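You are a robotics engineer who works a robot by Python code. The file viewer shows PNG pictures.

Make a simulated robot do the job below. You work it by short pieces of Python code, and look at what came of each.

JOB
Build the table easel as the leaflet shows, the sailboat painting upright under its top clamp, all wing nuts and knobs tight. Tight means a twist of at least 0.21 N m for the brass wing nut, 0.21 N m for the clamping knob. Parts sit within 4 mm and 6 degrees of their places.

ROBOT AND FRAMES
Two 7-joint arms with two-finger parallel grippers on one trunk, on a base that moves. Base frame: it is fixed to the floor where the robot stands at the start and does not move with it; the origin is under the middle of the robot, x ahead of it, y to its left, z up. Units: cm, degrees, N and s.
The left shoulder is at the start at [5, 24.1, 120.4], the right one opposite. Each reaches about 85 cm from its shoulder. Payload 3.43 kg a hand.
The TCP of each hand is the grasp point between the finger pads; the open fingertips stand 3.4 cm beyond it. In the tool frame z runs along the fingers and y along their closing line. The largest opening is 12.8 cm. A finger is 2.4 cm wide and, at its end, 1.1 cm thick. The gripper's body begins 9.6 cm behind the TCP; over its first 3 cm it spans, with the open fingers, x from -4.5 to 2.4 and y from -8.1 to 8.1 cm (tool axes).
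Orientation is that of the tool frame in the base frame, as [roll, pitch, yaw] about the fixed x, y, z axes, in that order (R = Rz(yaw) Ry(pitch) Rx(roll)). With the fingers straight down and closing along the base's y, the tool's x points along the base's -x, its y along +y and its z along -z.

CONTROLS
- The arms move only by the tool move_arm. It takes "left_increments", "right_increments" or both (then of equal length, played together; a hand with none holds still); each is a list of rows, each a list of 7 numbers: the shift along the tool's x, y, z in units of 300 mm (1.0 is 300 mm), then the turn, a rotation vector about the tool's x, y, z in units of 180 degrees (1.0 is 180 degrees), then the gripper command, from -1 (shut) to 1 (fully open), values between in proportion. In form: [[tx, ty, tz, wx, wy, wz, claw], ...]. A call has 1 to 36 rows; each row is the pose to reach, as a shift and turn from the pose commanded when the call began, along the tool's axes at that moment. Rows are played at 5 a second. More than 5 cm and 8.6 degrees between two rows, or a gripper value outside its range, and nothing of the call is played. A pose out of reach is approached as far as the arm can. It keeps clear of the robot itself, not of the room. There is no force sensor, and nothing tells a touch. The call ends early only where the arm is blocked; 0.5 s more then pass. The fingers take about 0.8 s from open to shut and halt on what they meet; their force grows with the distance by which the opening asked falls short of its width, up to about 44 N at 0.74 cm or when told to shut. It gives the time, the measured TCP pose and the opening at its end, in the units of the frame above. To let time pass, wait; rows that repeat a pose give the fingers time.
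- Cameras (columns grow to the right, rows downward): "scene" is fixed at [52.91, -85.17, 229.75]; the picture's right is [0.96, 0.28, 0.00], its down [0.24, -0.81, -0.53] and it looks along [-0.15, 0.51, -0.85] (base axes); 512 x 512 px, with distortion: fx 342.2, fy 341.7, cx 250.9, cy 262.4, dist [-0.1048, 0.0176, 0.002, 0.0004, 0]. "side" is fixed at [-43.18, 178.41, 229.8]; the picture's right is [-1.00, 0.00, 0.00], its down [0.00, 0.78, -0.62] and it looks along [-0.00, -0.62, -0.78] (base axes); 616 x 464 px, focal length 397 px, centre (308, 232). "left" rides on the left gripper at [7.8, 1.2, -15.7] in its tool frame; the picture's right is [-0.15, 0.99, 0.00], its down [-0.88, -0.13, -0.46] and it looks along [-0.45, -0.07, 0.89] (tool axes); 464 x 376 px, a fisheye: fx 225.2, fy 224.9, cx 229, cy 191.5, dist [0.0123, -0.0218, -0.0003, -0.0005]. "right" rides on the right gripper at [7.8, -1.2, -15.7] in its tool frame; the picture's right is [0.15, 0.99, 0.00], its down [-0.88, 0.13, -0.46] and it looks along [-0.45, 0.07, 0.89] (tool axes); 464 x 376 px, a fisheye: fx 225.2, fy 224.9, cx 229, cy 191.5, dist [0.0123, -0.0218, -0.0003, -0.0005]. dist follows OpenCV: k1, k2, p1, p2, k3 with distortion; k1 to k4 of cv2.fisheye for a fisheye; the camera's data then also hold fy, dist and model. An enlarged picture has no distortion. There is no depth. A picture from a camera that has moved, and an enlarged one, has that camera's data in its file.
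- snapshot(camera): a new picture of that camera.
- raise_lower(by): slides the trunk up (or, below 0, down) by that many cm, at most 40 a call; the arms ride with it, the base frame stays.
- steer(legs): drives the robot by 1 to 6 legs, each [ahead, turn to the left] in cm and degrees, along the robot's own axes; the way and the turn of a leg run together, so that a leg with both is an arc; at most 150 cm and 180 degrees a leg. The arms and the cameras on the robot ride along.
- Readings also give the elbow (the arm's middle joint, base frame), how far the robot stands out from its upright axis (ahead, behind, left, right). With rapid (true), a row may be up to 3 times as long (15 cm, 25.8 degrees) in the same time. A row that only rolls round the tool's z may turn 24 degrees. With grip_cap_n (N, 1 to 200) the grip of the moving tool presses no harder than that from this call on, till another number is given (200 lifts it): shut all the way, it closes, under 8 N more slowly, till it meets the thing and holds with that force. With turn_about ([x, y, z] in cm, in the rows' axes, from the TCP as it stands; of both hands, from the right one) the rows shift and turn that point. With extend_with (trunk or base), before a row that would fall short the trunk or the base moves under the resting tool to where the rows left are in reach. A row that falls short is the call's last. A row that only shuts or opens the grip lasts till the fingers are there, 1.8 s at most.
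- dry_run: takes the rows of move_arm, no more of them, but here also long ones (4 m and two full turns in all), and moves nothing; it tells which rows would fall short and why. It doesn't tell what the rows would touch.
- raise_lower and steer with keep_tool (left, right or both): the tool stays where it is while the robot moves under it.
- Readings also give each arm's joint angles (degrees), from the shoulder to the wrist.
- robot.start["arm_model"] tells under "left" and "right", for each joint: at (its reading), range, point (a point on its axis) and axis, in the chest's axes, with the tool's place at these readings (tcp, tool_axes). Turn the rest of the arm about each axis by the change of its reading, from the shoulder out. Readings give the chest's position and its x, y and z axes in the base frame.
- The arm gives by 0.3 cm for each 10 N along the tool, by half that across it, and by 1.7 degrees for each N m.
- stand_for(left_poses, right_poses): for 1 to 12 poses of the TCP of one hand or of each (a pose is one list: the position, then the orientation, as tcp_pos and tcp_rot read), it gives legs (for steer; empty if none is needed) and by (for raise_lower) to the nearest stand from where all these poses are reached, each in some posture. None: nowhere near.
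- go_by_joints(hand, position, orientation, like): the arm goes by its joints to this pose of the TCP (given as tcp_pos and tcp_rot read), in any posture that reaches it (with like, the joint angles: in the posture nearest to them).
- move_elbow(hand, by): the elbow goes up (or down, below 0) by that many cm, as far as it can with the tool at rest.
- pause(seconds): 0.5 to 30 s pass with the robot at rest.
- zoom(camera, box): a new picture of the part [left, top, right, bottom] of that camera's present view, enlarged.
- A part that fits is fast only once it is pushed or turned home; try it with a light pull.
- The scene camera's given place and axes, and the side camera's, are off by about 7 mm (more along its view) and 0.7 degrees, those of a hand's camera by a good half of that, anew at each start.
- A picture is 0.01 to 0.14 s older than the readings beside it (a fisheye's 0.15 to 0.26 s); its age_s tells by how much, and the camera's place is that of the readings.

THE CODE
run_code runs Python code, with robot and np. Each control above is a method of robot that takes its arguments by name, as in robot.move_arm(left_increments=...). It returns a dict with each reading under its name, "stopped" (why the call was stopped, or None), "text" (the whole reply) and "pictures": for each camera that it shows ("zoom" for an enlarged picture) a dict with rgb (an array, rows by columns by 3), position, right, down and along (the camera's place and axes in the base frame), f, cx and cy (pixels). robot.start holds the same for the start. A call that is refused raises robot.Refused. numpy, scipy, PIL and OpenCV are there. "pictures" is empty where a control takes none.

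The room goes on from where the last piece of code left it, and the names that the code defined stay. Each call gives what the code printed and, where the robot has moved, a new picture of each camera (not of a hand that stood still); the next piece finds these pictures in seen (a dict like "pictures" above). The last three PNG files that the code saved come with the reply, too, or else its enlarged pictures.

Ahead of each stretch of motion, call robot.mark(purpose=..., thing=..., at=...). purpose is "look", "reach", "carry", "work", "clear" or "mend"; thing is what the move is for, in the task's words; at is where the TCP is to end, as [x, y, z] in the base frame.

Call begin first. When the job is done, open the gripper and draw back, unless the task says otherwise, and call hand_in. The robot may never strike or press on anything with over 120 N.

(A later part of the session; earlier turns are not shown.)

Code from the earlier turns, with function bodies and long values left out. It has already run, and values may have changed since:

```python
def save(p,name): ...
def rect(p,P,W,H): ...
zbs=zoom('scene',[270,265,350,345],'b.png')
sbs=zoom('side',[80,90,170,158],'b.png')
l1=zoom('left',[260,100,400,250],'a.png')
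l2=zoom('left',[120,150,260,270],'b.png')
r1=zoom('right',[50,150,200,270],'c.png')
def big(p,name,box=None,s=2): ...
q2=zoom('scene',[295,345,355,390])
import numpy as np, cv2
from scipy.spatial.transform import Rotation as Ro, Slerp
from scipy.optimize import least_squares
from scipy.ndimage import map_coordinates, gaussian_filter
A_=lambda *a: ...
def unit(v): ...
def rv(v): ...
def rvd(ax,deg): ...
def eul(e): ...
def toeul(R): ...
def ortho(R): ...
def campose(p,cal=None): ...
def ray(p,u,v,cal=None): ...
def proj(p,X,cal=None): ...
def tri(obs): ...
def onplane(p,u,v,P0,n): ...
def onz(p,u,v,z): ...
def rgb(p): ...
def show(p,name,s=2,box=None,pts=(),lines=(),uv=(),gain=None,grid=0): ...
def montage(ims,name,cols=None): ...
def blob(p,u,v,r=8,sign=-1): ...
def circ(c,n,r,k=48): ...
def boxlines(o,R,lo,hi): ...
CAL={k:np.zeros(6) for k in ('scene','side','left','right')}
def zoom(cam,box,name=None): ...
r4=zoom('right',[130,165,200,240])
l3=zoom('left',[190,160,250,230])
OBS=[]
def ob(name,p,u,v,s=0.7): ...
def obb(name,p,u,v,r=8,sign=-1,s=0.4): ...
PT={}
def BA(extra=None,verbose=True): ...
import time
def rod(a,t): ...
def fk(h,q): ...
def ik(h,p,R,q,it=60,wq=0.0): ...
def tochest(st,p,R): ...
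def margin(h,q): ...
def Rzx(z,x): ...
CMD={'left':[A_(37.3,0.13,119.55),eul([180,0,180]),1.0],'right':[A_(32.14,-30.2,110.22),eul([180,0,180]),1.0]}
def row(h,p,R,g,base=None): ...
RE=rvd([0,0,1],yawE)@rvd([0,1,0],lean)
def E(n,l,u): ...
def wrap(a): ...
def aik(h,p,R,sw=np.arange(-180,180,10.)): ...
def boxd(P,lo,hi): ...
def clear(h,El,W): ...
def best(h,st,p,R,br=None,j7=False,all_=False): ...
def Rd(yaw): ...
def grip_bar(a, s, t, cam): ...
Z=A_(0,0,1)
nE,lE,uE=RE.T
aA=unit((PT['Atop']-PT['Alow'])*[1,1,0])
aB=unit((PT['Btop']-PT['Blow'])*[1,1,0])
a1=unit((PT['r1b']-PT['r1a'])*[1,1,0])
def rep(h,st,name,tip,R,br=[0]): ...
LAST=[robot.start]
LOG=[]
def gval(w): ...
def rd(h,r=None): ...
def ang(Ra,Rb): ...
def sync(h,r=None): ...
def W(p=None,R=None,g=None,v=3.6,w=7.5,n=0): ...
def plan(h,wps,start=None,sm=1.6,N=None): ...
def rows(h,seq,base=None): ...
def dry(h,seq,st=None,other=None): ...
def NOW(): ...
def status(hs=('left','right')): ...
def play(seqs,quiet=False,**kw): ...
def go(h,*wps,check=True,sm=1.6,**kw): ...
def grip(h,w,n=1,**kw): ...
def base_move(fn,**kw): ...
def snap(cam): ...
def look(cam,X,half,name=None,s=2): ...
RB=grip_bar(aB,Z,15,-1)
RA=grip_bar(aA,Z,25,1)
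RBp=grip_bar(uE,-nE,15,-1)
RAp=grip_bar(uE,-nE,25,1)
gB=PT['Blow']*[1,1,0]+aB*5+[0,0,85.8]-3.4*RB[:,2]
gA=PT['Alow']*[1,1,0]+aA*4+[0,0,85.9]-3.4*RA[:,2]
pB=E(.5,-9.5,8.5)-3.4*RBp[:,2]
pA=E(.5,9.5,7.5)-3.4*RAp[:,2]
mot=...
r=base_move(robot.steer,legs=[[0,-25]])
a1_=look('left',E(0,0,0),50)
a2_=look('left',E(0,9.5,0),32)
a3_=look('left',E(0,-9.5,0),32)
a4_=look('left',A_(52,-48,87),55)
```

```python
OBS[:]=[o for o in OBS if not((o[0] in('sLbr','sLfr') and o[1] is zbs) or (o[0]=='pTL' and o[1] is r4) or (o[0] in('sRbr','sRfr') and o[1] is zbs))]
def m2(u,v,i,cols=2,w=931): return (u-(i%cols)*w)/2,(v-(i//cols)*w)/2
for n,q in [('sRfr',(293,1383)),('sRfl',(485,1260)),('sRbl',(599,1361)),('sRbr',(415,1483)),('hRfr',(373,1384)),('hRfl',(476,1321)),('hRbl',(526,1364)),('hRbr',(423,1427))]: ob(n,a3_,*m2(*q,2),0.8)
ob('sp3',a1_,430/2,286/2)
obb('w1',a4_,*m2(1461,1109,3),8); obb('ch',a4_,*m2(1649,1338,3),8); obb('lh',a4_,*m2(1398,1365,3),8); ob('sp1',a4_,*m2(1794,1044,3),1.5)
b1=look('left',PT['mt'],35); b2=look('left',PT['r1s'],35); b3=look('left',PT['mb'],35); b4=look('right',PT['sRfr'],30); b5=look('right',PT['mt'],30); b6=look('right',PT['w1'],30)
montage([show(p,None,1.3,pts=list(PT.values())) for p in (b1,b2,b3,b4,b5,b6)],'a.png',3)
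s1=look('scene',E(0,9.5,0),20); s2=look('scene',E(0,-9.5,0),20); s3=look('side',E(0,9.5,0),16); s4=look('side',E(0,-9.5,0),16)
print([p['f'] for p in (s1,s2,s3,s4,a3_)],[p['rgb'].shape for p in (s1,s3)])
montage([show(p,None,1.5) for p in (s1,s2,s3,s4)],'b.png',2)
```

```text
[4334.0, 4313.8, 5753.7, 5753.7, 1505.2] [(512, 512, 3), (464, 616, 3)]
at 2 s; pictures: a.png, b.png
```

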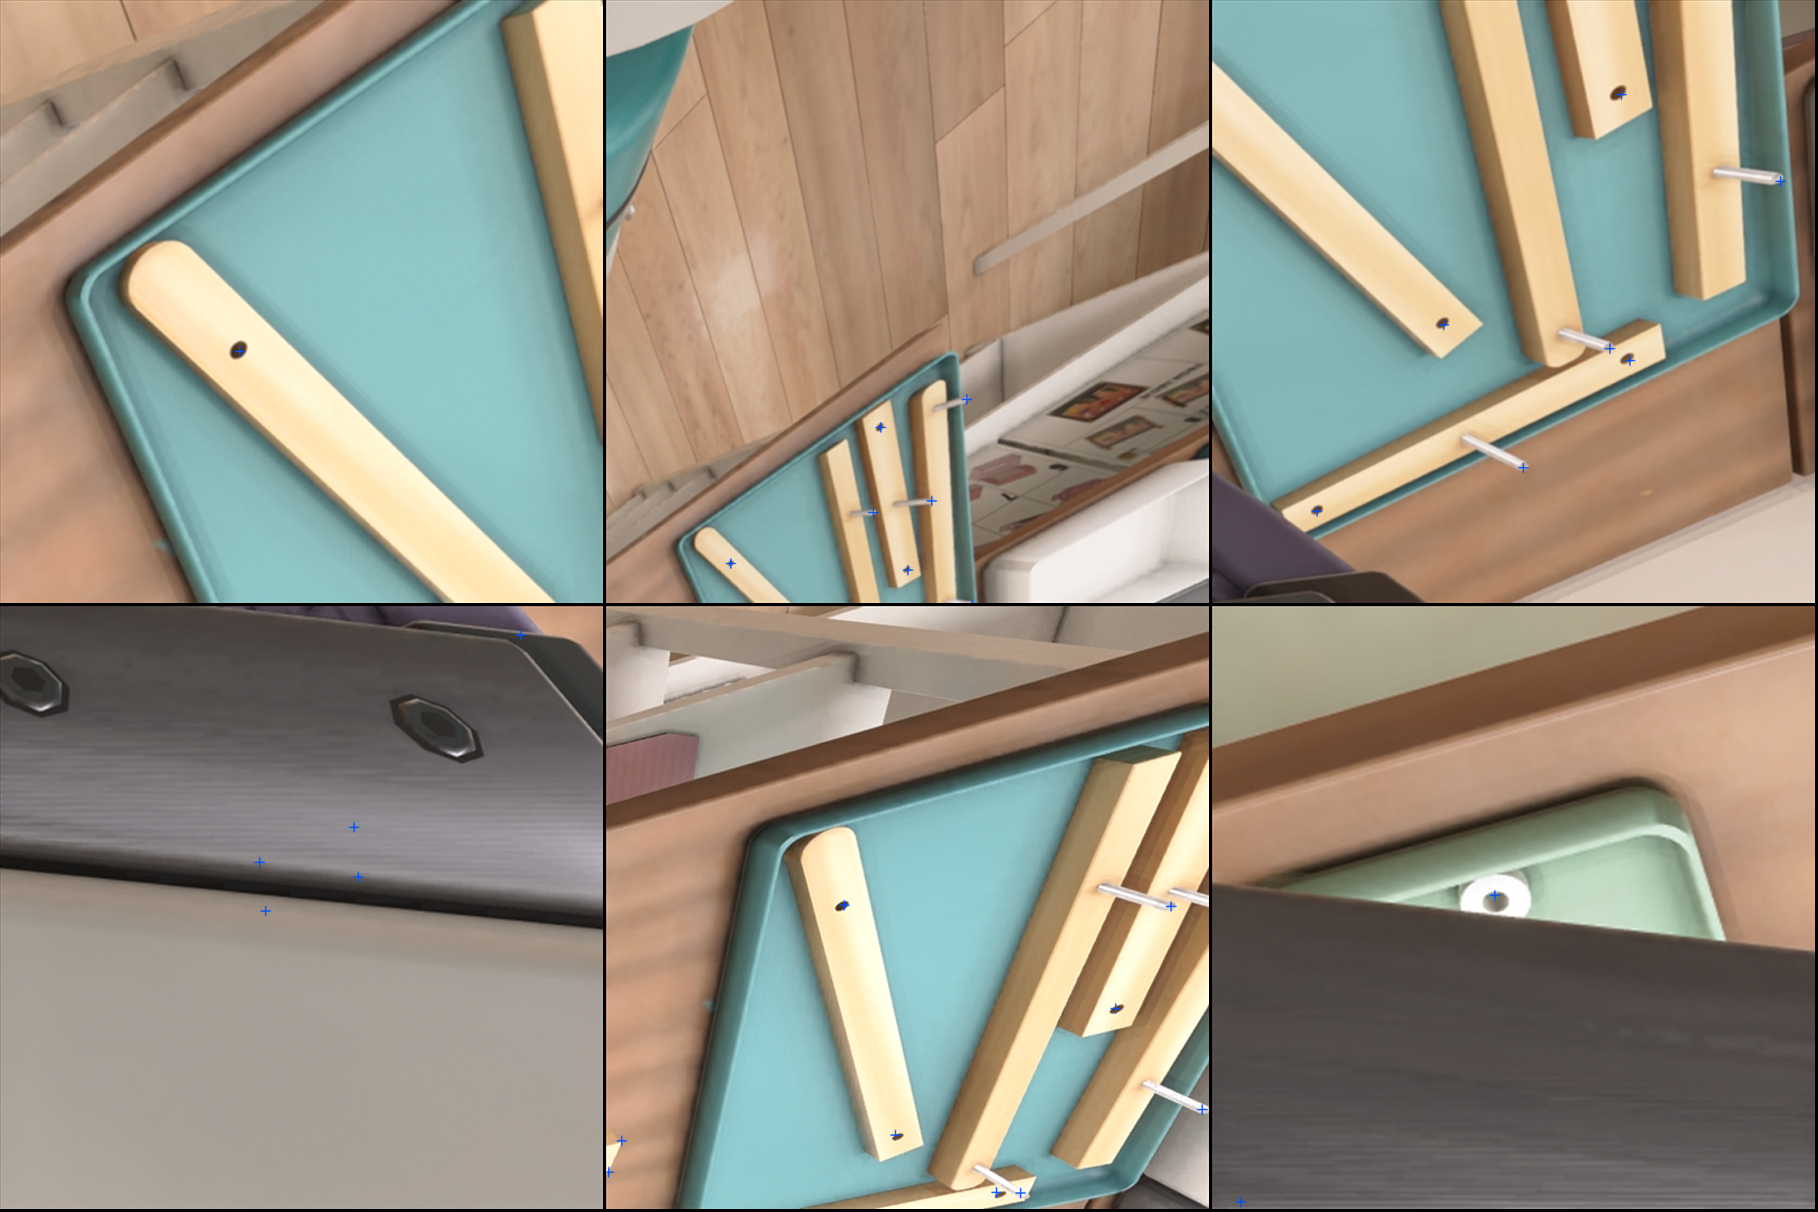

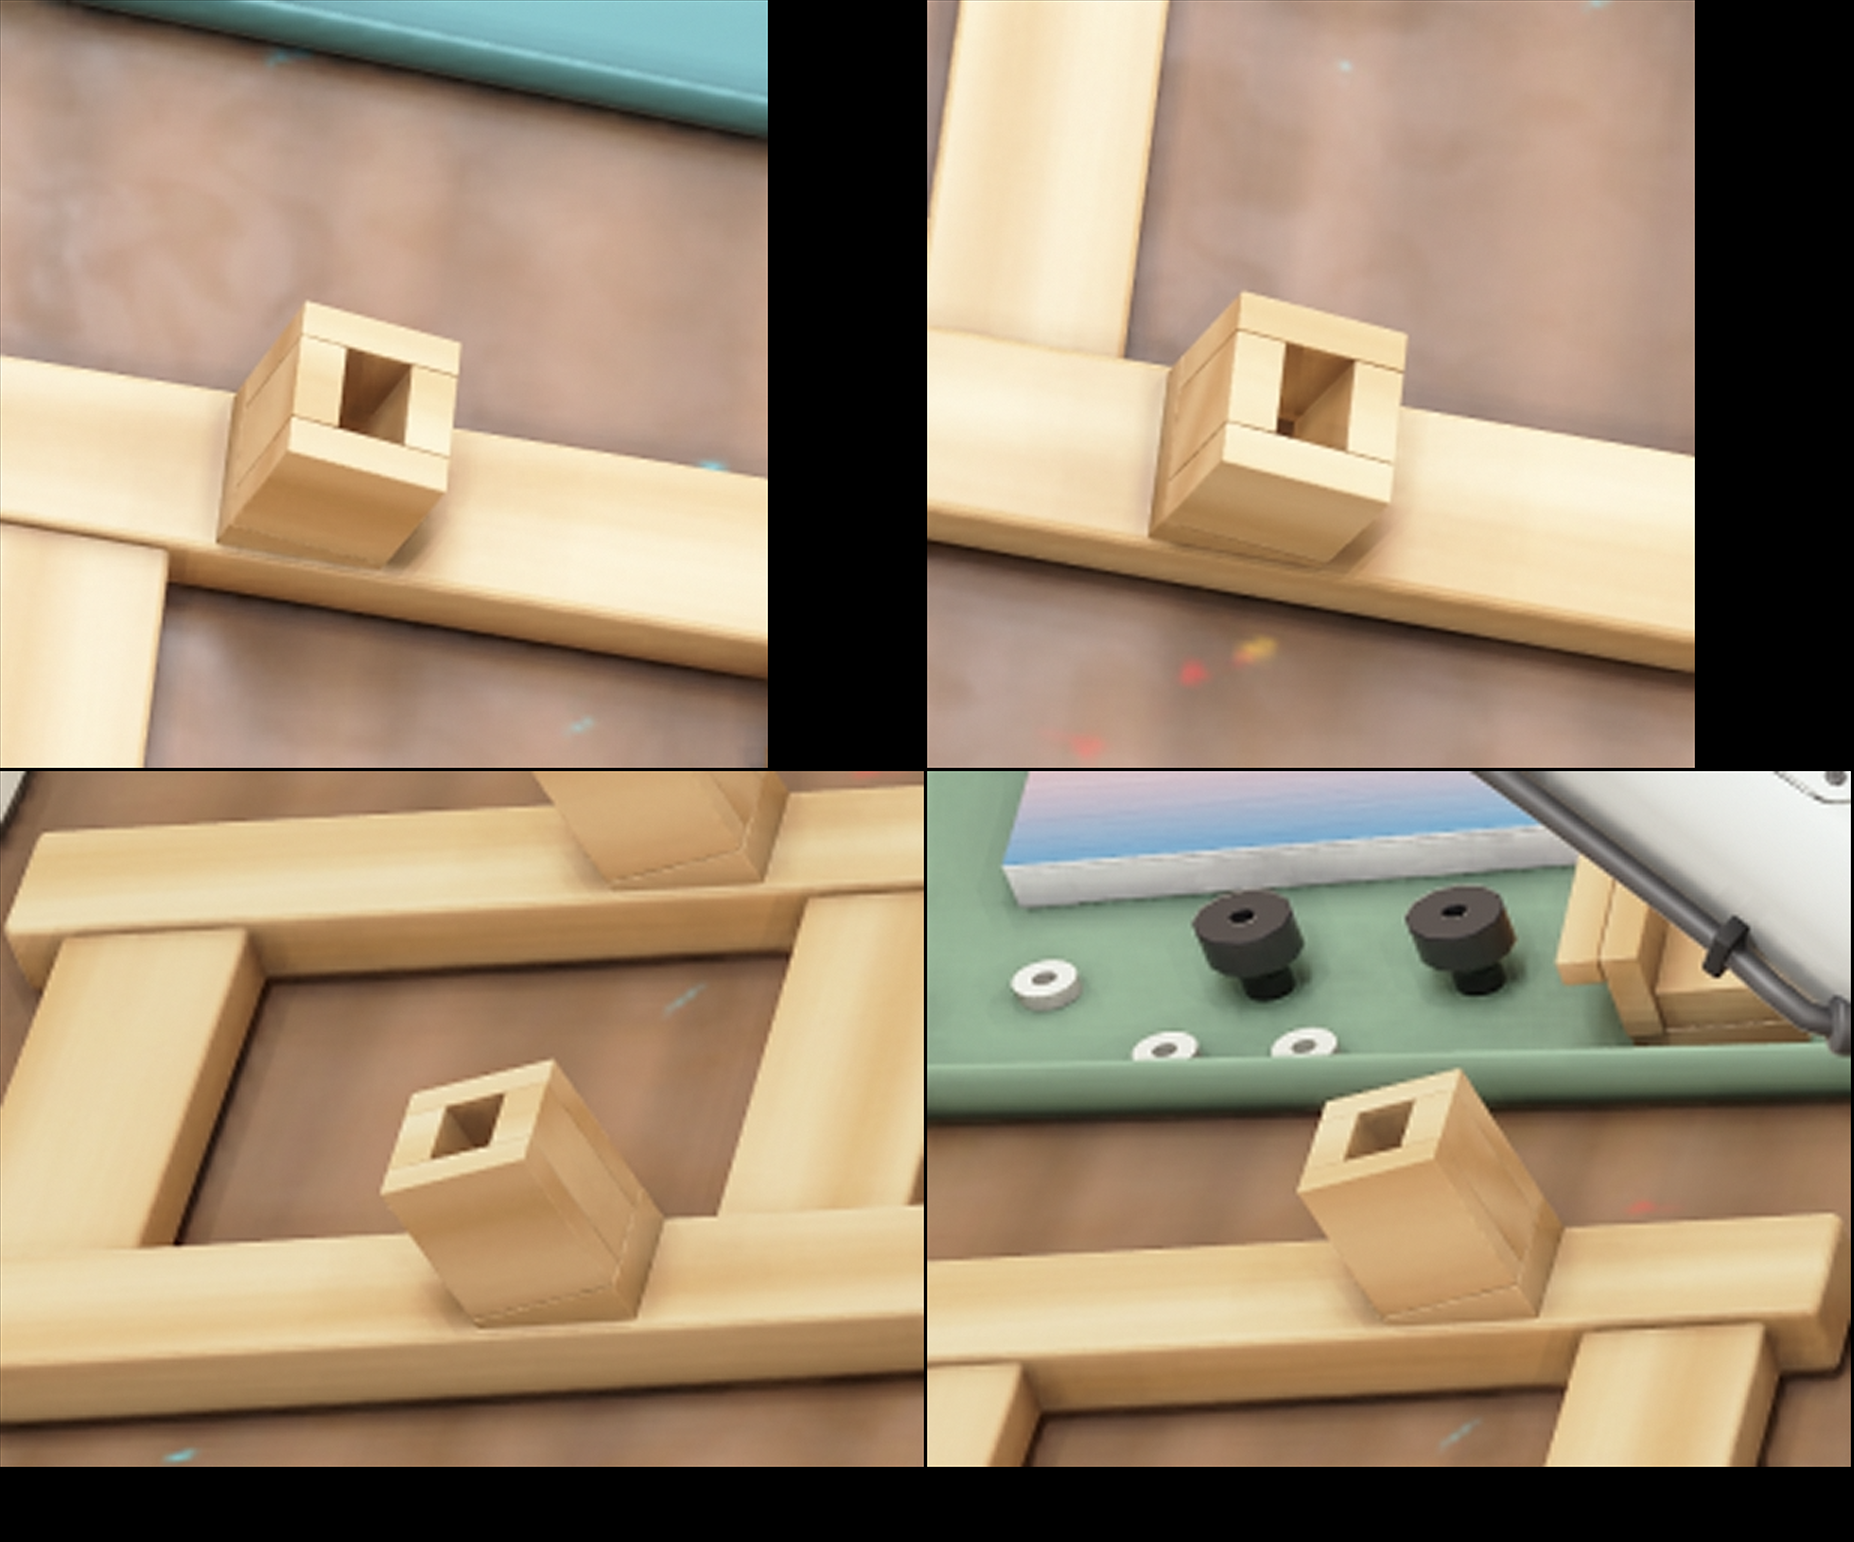

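```python
OBS[:]=[o for o in OBS if not(o[0][:2] in('sL','sR') and (o[1] is zbs or o[1] is sbs))]
K=['fl','bl','br','fr']
def obs4(pre,p,qs,off,s,sg=0.8):
    for k,q in zip(K,qs): ob(pre+k,p,(q[0]-off[0])/s,(q[1]-off[1])/s,sg)
obs4('sL',s1,[(306,301),(461,342),(446,492),(290,449)],(0,0),1.5); obs4('hL',s1,[(345,347),(412,365),(405,446),(338,428)],(0,0),1.5)
obs4('sR',s2,[(1243,292),(1407,333),(1390,503),(1224,460)],(927,0),1.5); obs4('hR',s2,[(1285,342),(1355,360),(1347,452),(1277,433)],(927,0),1.5)
obs4('sL',s3,[(527,1158),(381,1193),(411,1095),(553,1060)],(0,771),1.5); obs4('hL',s3,[(489,1145),(433,1159),(449,1107),(504,1093)],(0,771),1.5)
obs4('sR',s4,[(1435,1157),(1297,1191),(1326,1102),(1460,1069)],(927,771),1.5); obs4('hR',s4,[(1400,1147),(1347,1160),(1362,1112),(1414,1099)],(927,771),1.5)
obs4('hL',l3,[(323,1087),(336,1128),(259,1144),(243,1104)],(0,606),1.3)
ob('k1',q2,73,208);ob('k2',q2,194,237);ob('k1',s4,(1455-927)/1.5,(911-771)/1.5);ob('k2',s4,(1241-927)/1.5,(916-771)/1.5)
def auto(p,names,r=None,rc=.62):
    for n in names:
        u,v=proj(p,PT[n]); rr=r or rc*p['f']/((PT[n]-campose(p)[0])@campose(p)[1][:,2])
        uu,vv=blob(p,u,v,rr); ob(n,p,uu,vv,max(.5,rr/25)); print(n,round(uu-u,1),round(vv-v,1),end='; ')
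    print()
auto(b1,['mt']); auto(b3,['mb','r1b','r2l','r2r'],rc=.7); auto(b2,['r1a'],rc=.8); auto(b5,['mt','r1b','mb'],rc=.8)
ob('w1',b6,(1495-1212)/1.3,(901-606)/1.3,1)
s=BA()
for n in PT:
    if n[0] in 'shk': print(n,PT[n])
aB=unit((PT['Btop']-PT['Blow'])*[1,1,0]); RB=grip_bar(aB,Z,15,-1); gB=PT['Blow']*[1,1,0]+aB*5+[0,0,85.8]-3.4*RB[:,2]
go('left',W(gB+[-2,-3,14],RB,gval(6)))
c1=look('left',PT['Blow'],45); c2=look('left',PT['r1a'],35); c3=look('left',PT['mt'],35); c4=look('left',PT['r1b'],35)
montage([show(p,None,1.5,pts=list(PT.values())) for p in (c1,c2,c3,c4)],'a.png',2)
```

```text
mt -1.0 -1.0; 
mb -1.0 -1.5; r1b -2.5 -1.3; r2l -2.2 -1.5; r2r 0.0 -1.1; 
r1a -0.8 -0.1; 
mt -1.9 0.7; r1b 1.0 0.6; mb 1.9 1.4; 
scene [0.844 0.688 0.889] [-0.199  0.438  0.743] sd [0.356 0.32  0.508] [0.086 0.115 0.111]
side [-0.166 -0.315  0.002] [ 0.384  0.197 -0.328] sd [0.403 0.444 0.723] [0.083 0.102 0.133]
left [-0.189  0.281  0.746] [ 0.221 -0.062  0.138] sd [0.1   0.175 0.282] [0.094 0.072 0.112]
right [ 0.183  0.528 -0.181] [ 0.525  0.02  -0.063] sd [0.154 0.192 0.28 ] [0.162 0.083 0.112]
  res sRbl left [1.346 2.77 ]
cost 62.80683105230142 140
sLbl [60.18  -3.431 91.35 ]
sLbr [60.579 -7.569 91.319]
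sLfl [56.309 -3.804 92.164]
sLfr [56.731 -7.905 92.165]
sRbl [ 61.871 -22.312  91.343]
sRbr [ 62.285 -26.447  91.372]
sRfl [ 58.053 -22.692  92.19 ]
sRfr [ 58.463 -26.806  92.203]
sp1 [ 49.486 -30.423  84.755]
sp2 [67.215 -1.335 84.546]
sp3 [ 59.517 -12.718  84.631]
hLbl [59.121 -4.535 91.587]
hLbr [59.361 -6.729 91.549]
hLfl [57.529 -4.643 91.944]
hLfr [57.779 -6.857 91.91 ]
hRbl [ 60.84  -23.375  91.611]
hRbr [ 61.071 -25.616  91.597]
hRfl [ 59.258 -23.521  91.959]
hRfr [ 59.487 -25.739  91.948]
k1 [ 64.297 -41.746  87.371]
k2 [ 70.371 -41.514  87.326]
left t 5.5 pos [ 53.76  23.73 103.1 ] err(tool) [-0.188 -0.127 -0.067] [0.13 0.   0.28] w 6.49 q [ 111   75 -106   91  106 -105   45] chest z 120.4
at 6 s; pictures: scene, left, side, a.png
```

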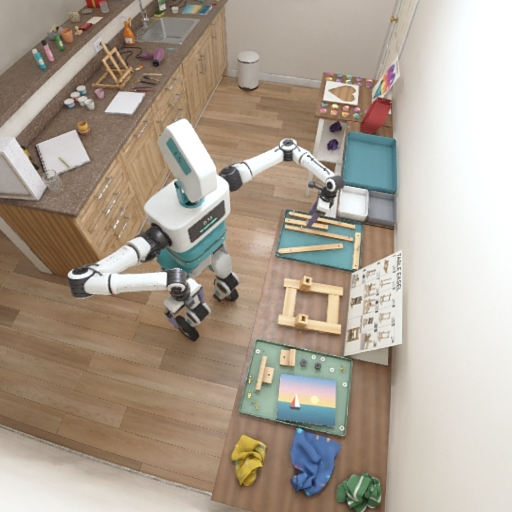

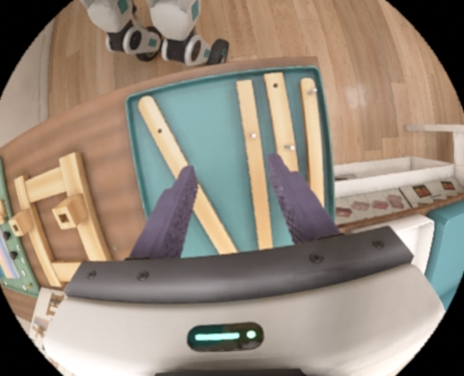

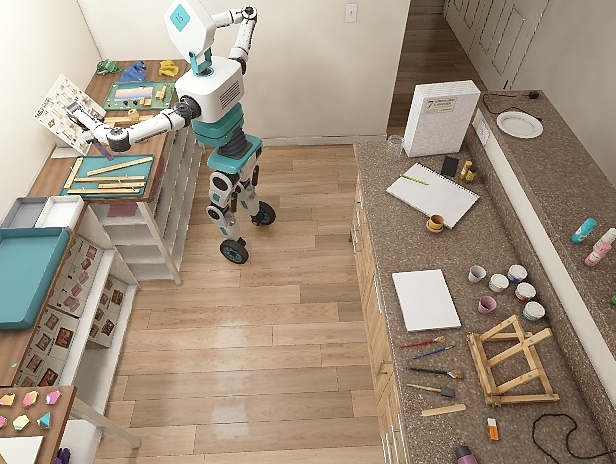

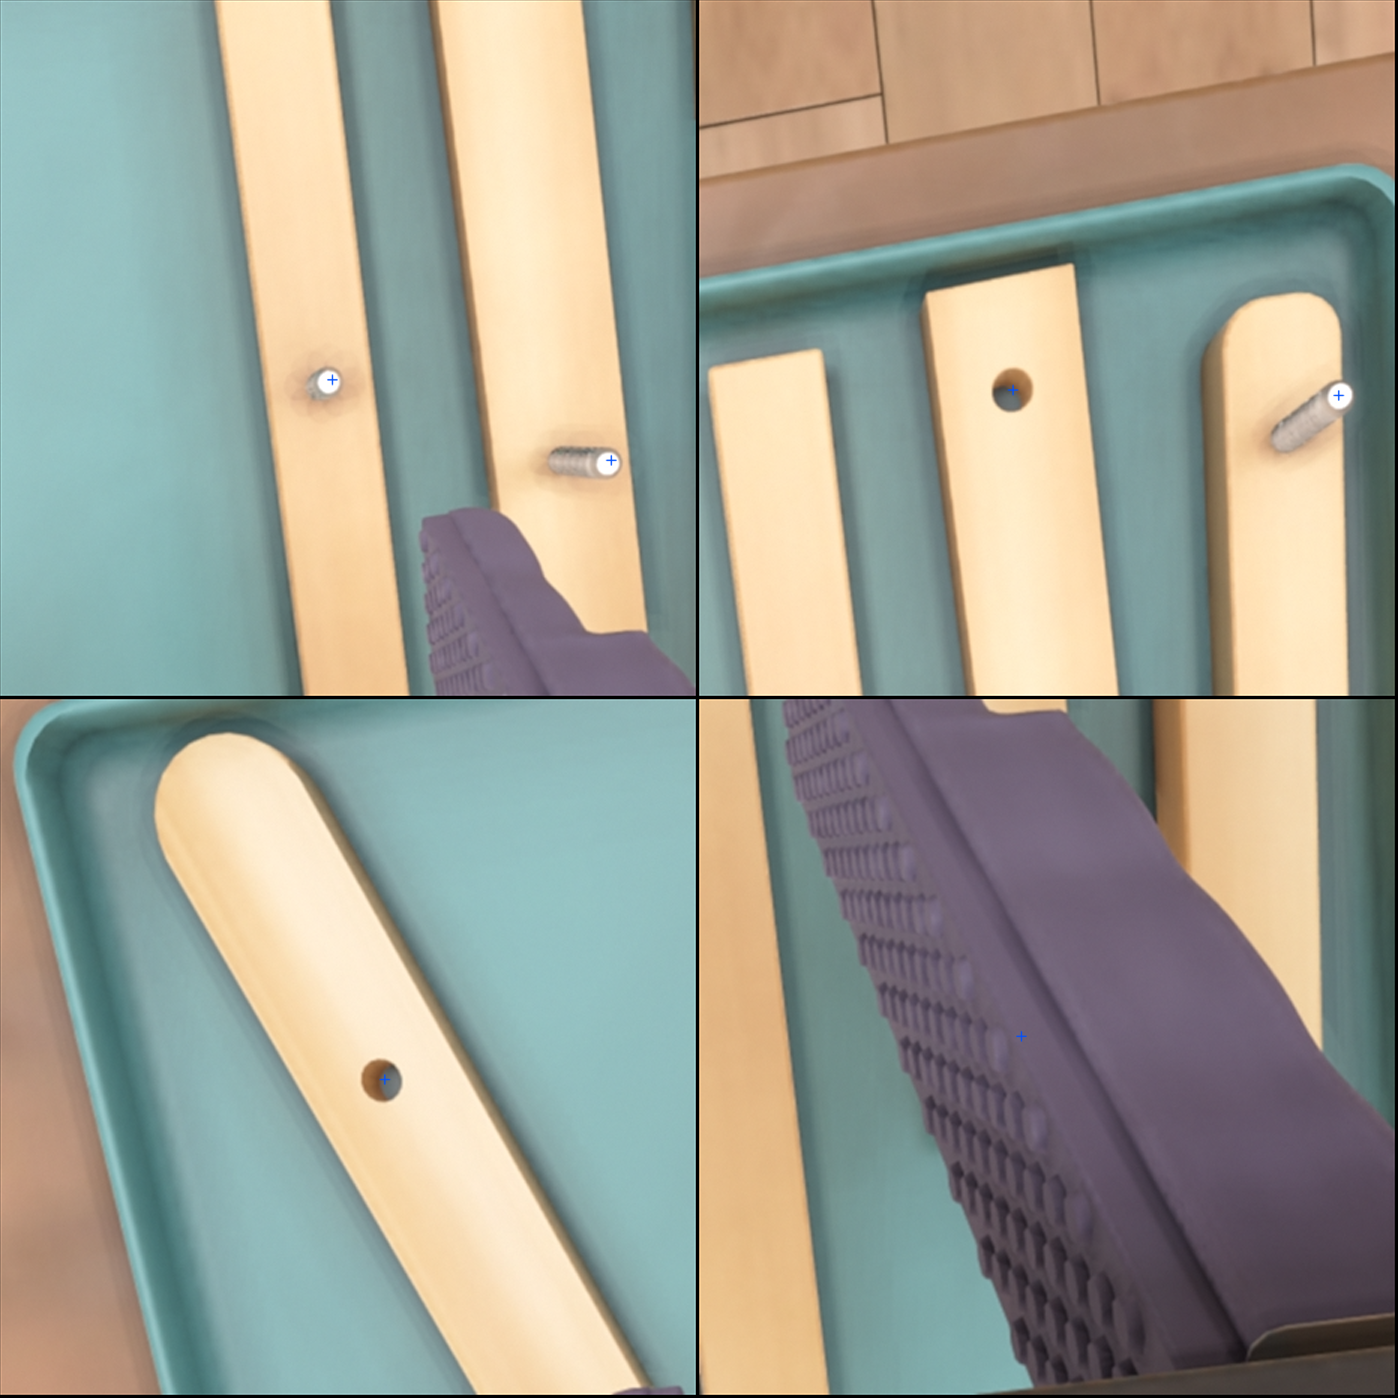

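```python
ob('Blow',c1,328.5/1.5,381.5/1.5,.6); ob('r1s',c1,607.5/1.5,463/1.5,.6); ob('Atop',c2,(1340-699)/1.5,395.5/1.5,.6)
ob('r1a',c2,(1012.5-699)/1.5,389.5/1.5,.6); ob('mt',c3,381.5/1.5,(1080.5-699)/1.5,.6)
def T2W(h,x): p,R=rd(h); return p+R@A_(x)
f1=look('left',T2W('left',[0,-3.5,2.5]),28); f2=look('left',T2W('left',[0,3.5,2.5]),28)
f3=look('right',T2W('right',[0,-6.6,2.5]),28); f4=look('right',T2W('right',[0,6.6,2.5]),28)
def fl(h,w): 
    p,R=rd(h); return boxlines(p,R,[-1.2,w/2,0],[1.2,w/2+1.1,3.4])+boxlines(p,R,[-1.2,-w/2-1.1,0],[1.2,-w/2,3.4])
montage([show(f1,None,1.5,lines=fl('left',6.49),gain=.7),show(f2,None,1.5,lines=fl('left',6.49),gain=.7),show(f3,None,1.5,lines=fl('right',12.78),gain=.7),show(f4,None,1.5,lines=fl('right',12.78),gain=.7)],'a.png',2)
c5=look('left',PT['hLfl'],30); c6=look('left',PT['hRfl'],20)
montage([show(p,None,1.5,pts=list(PT.values())) for p in (c5,c6)],'b.png',2)
def mount(p,r,h):
    t,R=rd(h,r); Rc=ortho(np.stack([p['right'],p['down'],p['along']],1)); return R.T@(p['position']-t),np.degrees(Ro.from_matrix(R.T@Rc).as_rotvec())
print(mount(l1,robot.start,'left'),mount(a1_,r,'left'),mount(c1,LAST[0],'left'),mount(r1,robot.start,'right'),mount(b5,r,'right'),mount(f3,LAST[0],'right'),sep='\n')
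print(b5['position'],f3['position'],r['right_tcp_pos'],LAST[0]['right_tcp_pos'],c1['position'],f1['position'])
```

```text
(array([  7.72,   1.24, -15.79]), array([-19.951, -23.289,  96.336]))
(array([  7.761,   0.945, -15.72 ]), array([-20.042, -23.314,  96.395]))
(array([  7.851,   0.91 , -15.758]), array([-20.175, -23.19 ,  96.313]))
(array([  7.75,  -1.1 , -15.66]), array([-22.308, -19.206,  79.97 ]))
(array([  7.634,  -1.142, -15.66 ]), array([-22.371, -19.304,  79.849]))
(array([  7.625,  -1.138, -15.67 ]), array([-22.366, -19.298,  79.887]))
[  8.86 -38.73 125.89] [  8.82 -38.77 125.88] [16.25, -40.96, 110.23] [16.2, -41.0, 110.21] [ 50.22  24.56 120.35] [ 50.22  24.56 120.35]
at 6 s; pictures: a.png, b.png
```

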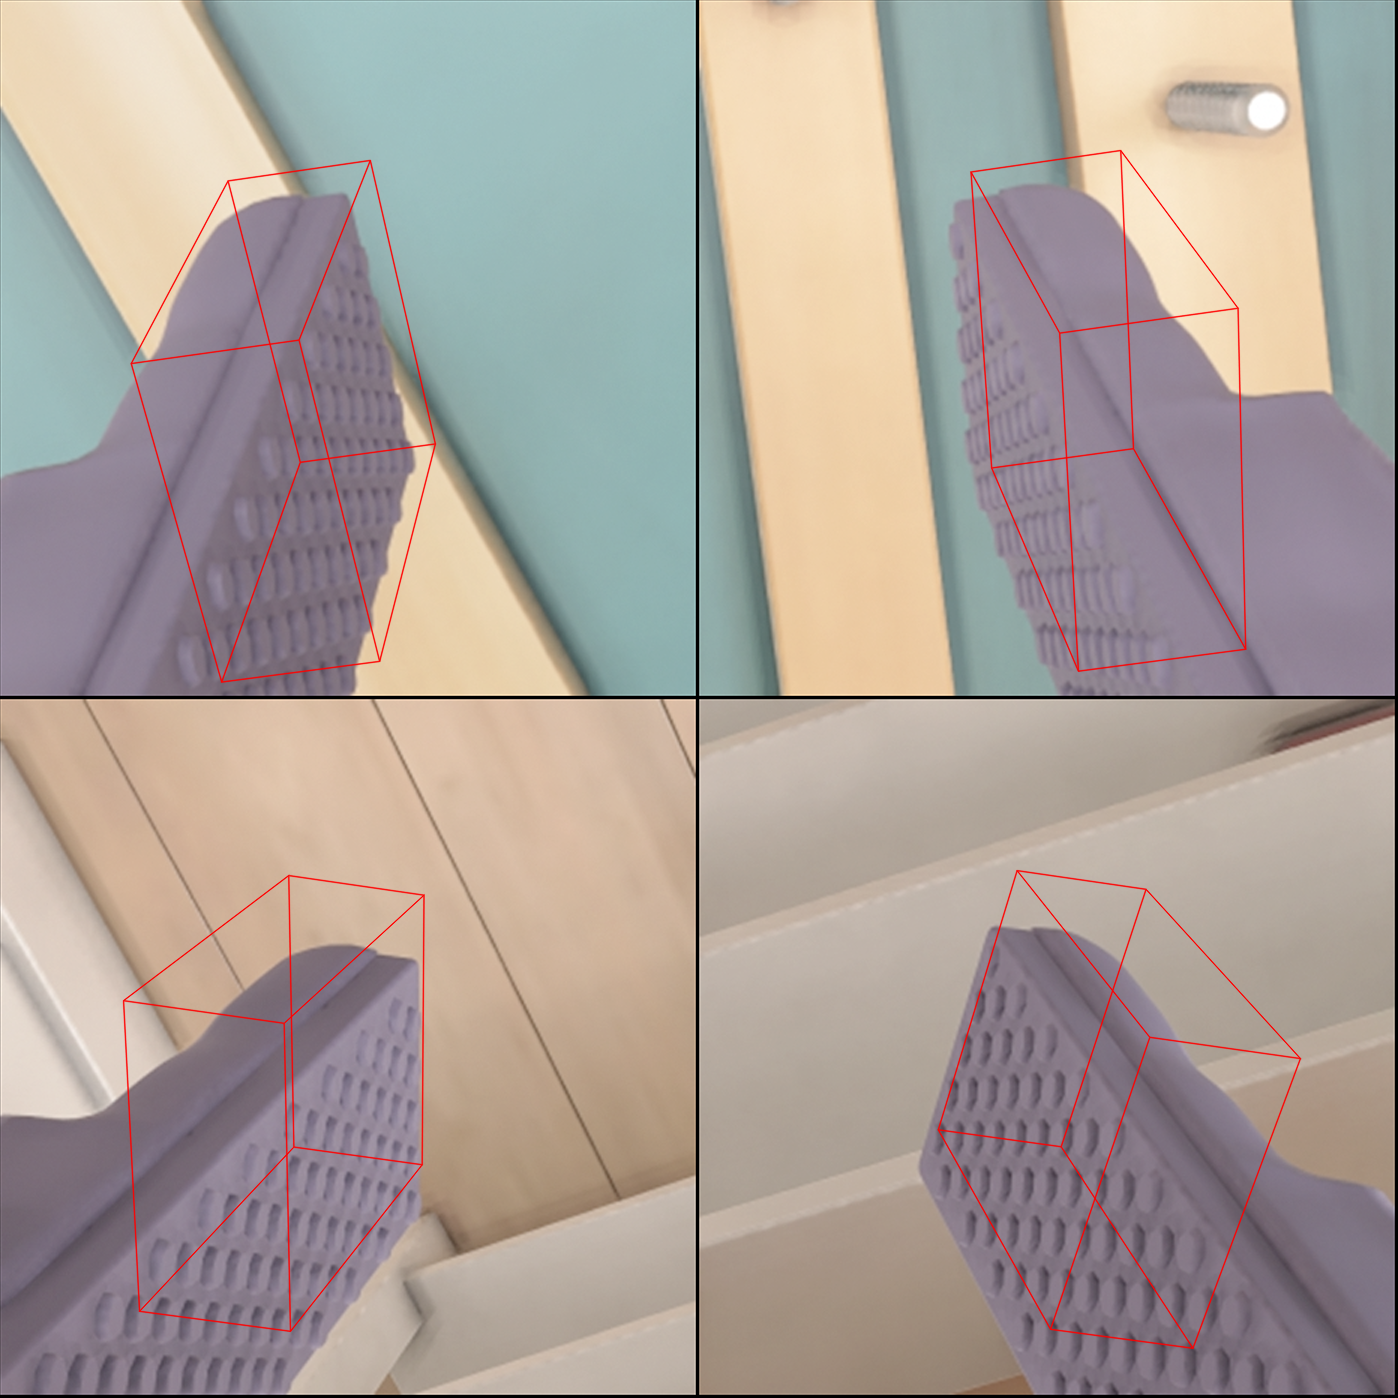

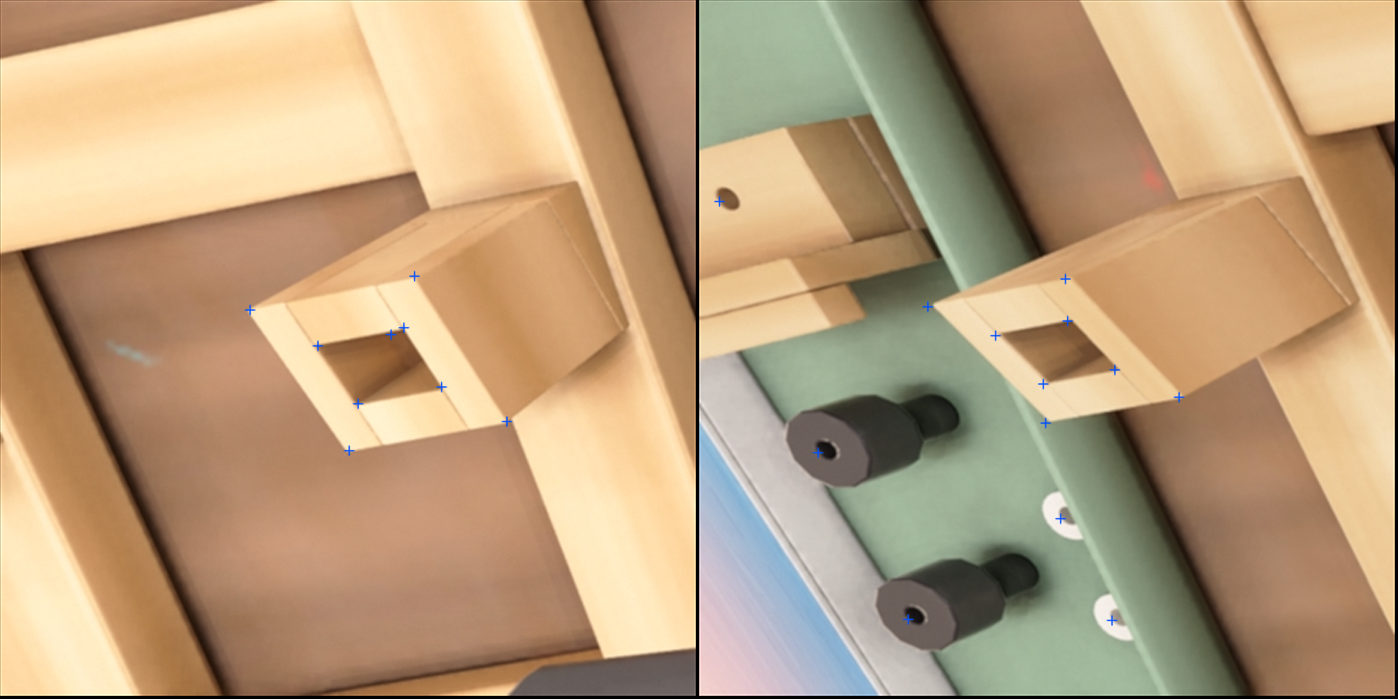

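```python
ba=r'''
MNT={}
for h,sg in (('left',1),('right',-1)):
    r_=unit([-0.14615*sg,0.98925,0]); a_=unit([-0.4501,-0.0665*sg,0.8905]); a_=unit(a_-r_*(a_@r_))
    MNT[h]=(A_(7.8,1.155*sg,-15.7),np.stack([r_,np.cross(a_,r_),a_],1))
def pkey(p): return (p['cam'],)+tuple(np.round(p['position'],2))+tuple(np.round(p['along'],4))
def campose(p,cal=None):
    cal=CAL if cal is None else cal
    if '_R' not in p: p['_R']=ortho(np.stack([p['right'],p['down'],p['along']],1)); p['_k']=pkey(p)
    if '_k' not in p: p['_k']=pkey(p)
    R=p['_R']; o=np.asarray(p['position'],float); c=cal[p['cam']]
    d=cal.get(p['_k'])
    if d is not None: o=o+d[:3]; R=rv(d[3:])@R
    return o+R@c[:3], R@rv(c[3:])
def intool(p):
    t,R=MNT[p['cam']]; q={k:v for k,v in p.items() if k not in('_R','_k')}
    q.update(position=t,right=R[:,0],down=R[:,1],along=R[:,2]); return q
def toolpose(p,cal=None):
    o,R=campose(p,cal); ot,Rt=campose(intool(p),cal); Rw=R@Rt.T; return o-Rw@ot,Rw
def BA(extra=None,verbose=True):
    from scipy.sparse import lil_matrix
    names=sorted({o[0] for o in OBS}); names=[n for n in names if sum(o[0]==n for o in OBS)>1]
    for n in names:
        if n not in PT: PT[n]=tri([o[1:4] for o in OBS if o[0]==n])[0]
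    idx={n:i for i,n in enumerate(names)}; groups={}
    for o in OBS:
        if o[0] in idx: campose(o[1]); groups.setdefault(id(o[1]),[]).append(o)
    G=[(g[0][1],[idx[o[0]] for o in g],np.array([o[2:4] for o in g]),np.array([o[4] for o in g])[:,None],g) for g in groups.values()]
    keys=['scene','side','left','right']+list({g[0]['_k'] for g in G if g[0]['cam'] in('left','right')})
    sig={'scene':A_(.5,.5,1,.008,.008,.008),'side':A_(.5,.5,1,.008,.008,.008),'left':A_(.25,.25,.35,.005,.005,.005),'right':A_(.25,.25,.35,.005,.005,.005)}
    for k in keys[4:]: sig[k]=A_(.1,.1,.07,.001,.001,.001); CAL.setdefault(k,np.zeros(6))
    nk=6*len(keys)
    def un(x): return {c:x[6*i:6*i+6] for i,c in enumerate(keys)},x[nk:nk+3],x[nk+3:].reshape(-1,3)
    def f(x):
        cal,fg,P=un(x); r=[cal[c]/sig[c] for c in keys]+[(fg-[1.1,0,3.37])/[.2,.06,.04]]
        r+=[((proj(p,P[ii],cal)-uv)/s).ravel() for p,ii,uv,s,g in G]
        r+=[(proj(p,[sx*fg[0],sy*(w/2+fg[1]),fg[2]],cal)-[u,v])/s for p,w,sx,sy,u,v,s in FOBS]
        if extra: r.append(extra(cal,{n:P[i] for n,i in idx.items()}))
        return np.concatenate(r)
    x0=np.concatenate([CAL[c] for c in keys]+[FG]+[PT[n] for n in names])
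    s=least_squares(f,x0,loss='soft_l1',f_scale=2,x_scale='jac',max_nfev=12)
    cal,fg,P=un(s.x); FG[:]=fg
    for c in keys: CAL[c]=cal[c].copy()
    for n in names: PT[n]=P[idx[n]].copy()
    sd=np.sqrt(np.diag(np.linalg.inv(s.jac.T@s.jac)))
    if verbose:
        for i,c in enumerate(keys): print(c if i<4 else c[:4],CAL[c][:3],np.degrees(CAL[c][3:]),*(['sd',sd[6*i:6*i+3],np.degrees(sd[6*i+3:6*i+6])] if i<4 else []))
        for p,ii,uv,sg,g in G:
            for o,e in zip(g,proj(p,P[ii])-uv):
                if np.abs(e).max()>2.5*o[4]: print('  res',o[0],p['cam'],e)
        print('fingers',FG,[np.round(proj(p,[sx*fg[0],sy*(w/2+fg[1]),fg[2]])-[u,v],1).tolist() for p,w,sx,sy,u,v,s_ in FOBS])
        print('cost',s.cost,len(s.fun)-len(x0))
    return s
'''
open('ba.py','w').write(ba); exec(ba)
FG=A_(1.1,0,3.37)
FOBS=[(intool(f1),6.49,1,-1,347/1.5,195/1.5,2),(intool(f1),6.49,-1,-1,412/1.5,458/1.5,3),(intool(f2),6.49,1,1,259/1.5,201/1.5,2),
 (intool(f3),12.78,1,-1,416/1.5,262/1.5,2),(intool(f3),12.78,-1,-1,419/1.5,517/1.5,3),(intool(f4),12.78,1,1,293/1.5,228/1.5,2),(intool(f4),12.78,-1,1,219/1.5,468/1.5,2),
 (intool(l2),12.79,1,-1,158,104,1.2),(intool(l2),12.79,-1,-1,179,172,1.2),(intool(l1),12.79,1,1,103,190,1.2),(intool(l1),12.79,-1,1,102,248,1.2),(intool(a2_),12.79,-1,1,45,119,2)]
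obs4('sL',c5,[(414,276),(509,421),(350,451),(250,310)],(0,0),1.5,1); obs4('hL',c5,[(404,328),(443,387),(359,404),(318,346)],(0,0),1.5,1)
obs4('sR',c6,[(1070,278),(1183,397),(1051,422),(934,304)],(699,0),1.5,1); obs4('hR',c6,[(1074,319),(1118,368),(1049,382),(1002,333)],(699,0),1.5,1)
for n,q in (('k1',(826,450)),('k2',(914,616)),('ch',(728,199))): ob(n,c6,(q[0]-699)/1.5,q[1]/1.5,1)
t0=time.time(); s=BA(); print(time.time()-t0)
for n in PT:
    if n[0] not in 'wnpk': print(n,PT[n],end='; ')
tp=toolpose(c1); print('\n',tp[0],CMD['left'][0],rd('left')[0],np.degrees(Ro.from_matrix(CMD['left'][1].T@tp[1]).as_rotvec()))
```

```text
scene [0.409 0.22  0.682] [-0.275  0.528  0.828] sd [0.281 0.268 0.263] [0.098 0.105 0.081]
side [-0.085 -0.373  0.193] [ 0.381  0.139 -0.133] sd [0.331 0.36  0.504] [0.082 0.097 0.101]
left [-0.218  0.109  0.363] [ 0.031 -0.153  0.239] sd [0.032 0.046 0.125] [0.113 0.078 0.071]
right [ 0.338  0.232 -0.593] [ 0.291 -0.074  0.161] sd [0.04  0.061 0.115] [0.151 0.092 0.075]
('left', np.float64(29.53), np.float64(1.37), np.float64(135.3)) [ 0.012  0.007 -0.002] [ 0.018 -0.001  0.047]
('right', np.float64(8.86), np.float64(-38.73), np.float64(125.89)) [-0.058  0.011 -0.001] [-0.003  0.037 -0.021]
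('left', np.float64(27.25), np.float64(-11.46), np.float64(135.28)) [-0.025 -0.017  0.03 ] [ 0.065 -0.013 -0.088]
('right', np.float64(24.37), np.float64(-31.29), np.float64(125.89)) [ 0.098 -0.038 -0.004] [ 0.    -0.019  0.013]
('left', np.float64(50.22), np.float64(24.56), np.float64(120.35)) [-0.027  0.045 -0.026] [-0.08  -0.009  0.029]
  res sRbl left [1.417 3.049]
fingers [1.163 0.078 3.378] [[0.5, -0.6], [-0.0, 3.2], [-2.6, 1.5], [0.4, 0.3], [-1.4, -1.7], [-0.2, -0.8], [0.9, 1.3], [-0.1, -0.2], [0.3, -0.5], [-0.3, -0.2], [0.7, -0.8], [1.6, -0.5]]
cost 60.37350377637552 212
6.5089569091796875
Alow [68.575 35.93  89.498]; Atop [43.606 35.811 89.603]; Blow [49.535 26.481 89.537]; Btop [74.398 27.52  89.453]; ch [ 55.737 -41.646  87.447]; lh [ 51.346 -50.502  87.5  ]; mb [70.103 21.862 86.333]; mt [46.984 12.567 86.394]; r1a [42.108 30.803 86.569]; r1b [61.009 31.995 86.516]; r1s [51.575 31.444 90.357]; r2l [79.1   31.037 86.461]; r2r [79.877 12.12  86.491]; r2s [79.511 21.595 90.297]; sLbl [59.969 -3.478 91.745]; sLbr [60.362 -7.622 91.73 ]; sLfl [56.09  -3.851 92.569]; sLfr [56.508 -7.95  92.575]; sRbl [ 61.629 -22.355  91.757]; sRbr [ 62.031 -26.487  91.778]; sRfl [ 57.804 -22.72   92.588]; sRfr [ 58.2   -26.831  92.595]; sp1 [ 49.249 -30.433  85.149]; sp2 [67.012 -1.407 84.985]; sp3 [ 59.307 -12.761  85.046]; hLbl [58.909 -4.581 91.986]; hLbr [59.144 -6.777 91.955]; hLfl [57.312 -4.689 92.35 ]; hLfr [57.557 -6.903 92.32 ]; hRbl [ 60.581 -23.414  92.026]; hRbr [ 60.816 -25.651  91.995]; hRfl [ 59.008 -23.549  92.345]; hRfr [ 59.23  -25.767  92.337]; 
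 [ 53.743  23.539 103.15 ] [ 53.556  23.848 103.084] [ 53.76  23.73 103.1 ] [ 0.132 -0.11   0.205]
at 6 s; pictures: none, as the robot has not moved
```

```python
ef=r'''
def seg(a,b,n=14): return A_(a)+(A_(b)-A_(a))*np.linspace(0,1,n)[:,None]
def esearch(p,L,r,pol=0):
    if '_g' not in p: p['_g']=gaussian_filter(rgb(p).astype(float),(.8,.8,0))
    uv=proj(p,L); t=np.gradient(uv,axis=0); t/=np.linalg.norm(t,axis=1)[:,None]+1e-9; n=np.c_[-t[:,1],t[:,0]]
    s=np.arange(-r-1,r+1.01,.25); prof=0
    for dt in (-1.5,0,1.5):
        Q=uv[:,None]+n[:,None]*s[None,:,None]+t[:,None]*dt-.5
        prof=prof+np.stack([map_coordinates(p['_g'][...,c],[Q[...,1],Q[...,0]],order=1,mode='nearest') for c in range(3)],-1)/3
    d=prof[:,8:]-prof[:,:-8]; g=np.linalg.norm(d,axis=-1)/2; ss=s[4:-4]
    if pol: g=g*(np.sign(d.sum(-1))==pol)
    i=(g*(1-.35*(ss/r)**2)).argmax(1); out=np.zeros(len(uv)); gm=g[np.arange(len(uv)),i]
    for k in range(len(uv)):
        a=max(i[k]-8,0); w=np.clip(g[k,a:i[k]+9]-.7*gm[k],0,None)+1e-9; out[k]=(w*ss[a:i[k]+9]).sum()/w.sum()
    H,Wd=p['_g'].shape[:2]; ok=(uv[:,0]>3)&(uv[:,0]<Wd-3)&(uv[:,1]>3)&(uv[:,1]<H-3)&(gm>2.5)&(np.abs(out)<r-.3)
    return uv+n*out[:,None],n,ok
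def fitedges(items,x0,sig=None,radii=(8,4,2.5),extra=None,verbose=True):
    x=A_(x0).copy(); x00=x.copy(); sig=np.full(len(x),1e3) if sig is None else A_(sig)
    for r in radii:
        O=[[esearch(p,L,r) for L in fn(x)] for p,fn in items]
        def f(x):
            res=[(x-x00)/sig*.5]
            for (p,fn),o in zip(items,O):
                for L,(q,n,ok) in zip(fn(x),o): res.append((((proj(p,L)-q)*n).sum(1))[ok])
            if extra: res.append(extra(x))
            return np.concatenate(res)
        s=least_squares(f,x,loss='cauchy',f_scale=max(r/5,.6),x_scale='jac'); x=s.x
    rr=s.fun[len(x):]; sd=np.sqrt(np.diag(np.linalg.pinv(s.jac.T@s.jac)))*.7
    if verbose: print('fit',x,'sd',sd,'n',len(rr),'/',sum(len(L) for p,fn in items for L in fn(x)),'mad',round(float(np.median(np.abs(rr))),2))
    return x
'''
open('ef.py','w').write(ef); exec(ef)
c7=look('left',PT['Blow']+[0,0,-2.7],95); c8=look('left',PT['Blow']+[-7,0,-2.7],30)
def barB(x):
    a=A_(np.cos(x[2]),np.sin(x[2]),0); b=np.cross(Z,a); o=A_(x[0],x[1],86.8); return o,a,b
def mB(x,lo=-7,hi=12):
    o,a,b=barB(x); w=x[3]/2; L=x[4]
    return [seg(o+a*lo+b*w,o+a*hi+b*w,30),seg(o+a*lo-b*w,o+a*hi-b*w,30),seg(o-a*L+b*.8,o-a*L-b*.8,8)]
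xB=fitedges([(p,mB) for p in (c1,c7,c8)],[49.53,26.48,np.arctan2(aB[1],aB[0]),2.1,7.8],sig=[.01,1,1,1,1],radii=(10,4,2.5))
montage([show(p,None,1.5,lines=mB(xB)) for p in (c7,c8)],'a.png',2)
```

```text
fit [49.53  26.467  0.041  2.223  8.48 ] sd [0.014 0.003 0.001 0.006 0.015] n 133 / 204 mad 0.17
at 6 s; pictures: a.png
```

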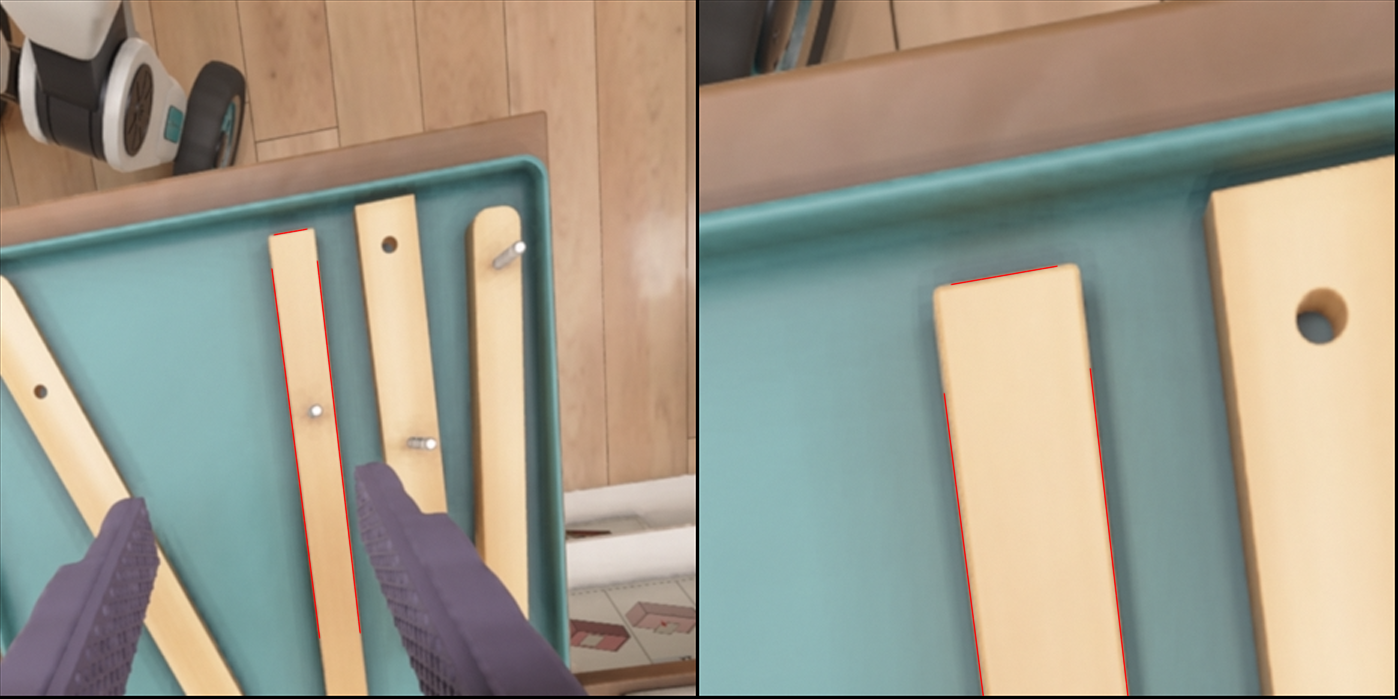

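```python
CMD['left'][0]=toolpose(c1)[0]
o,aB,bB=barB(xB); RB=grip_bar(aB,Z,15,-1); tipB=A_(o[0],o[1],85.75)+aB*4.5; gB=tipB-3.4*RB[:,2]
robot.mark(purpose='reach',thing='upright',at=[float(v) for v in gB])
go('left',W(gB+[0,0,5.5],RB,gval(3.5),v=3),W(gB+[0,0,1.6],v=1.8))
d1=look('left',tipB+[-2,0,1],45); d2=look('left',PT['r1a'],35); d3=look('left',PT['mt'],35)
montage([show(p,None,1.3,lines=mB(xB),pts=list(PT.values())) for p in (d1,d2,d3)],'a.png')
print(toolpose(d1)[0],CMD['left'][0])
```

```text
left t 7.6 pos [54.45 26.74 90.67] err(tool) [0.447 0.07  0.083] [-0.01 -0.1   0.05] w 3.48 q [ 100   76 -115   87  102  -87   37] chest z 120.16
[54.543 26.8   90.64 ] [54.905 26.688 90.634]
at 8 s; pictures: scene, left, side, a.png
```

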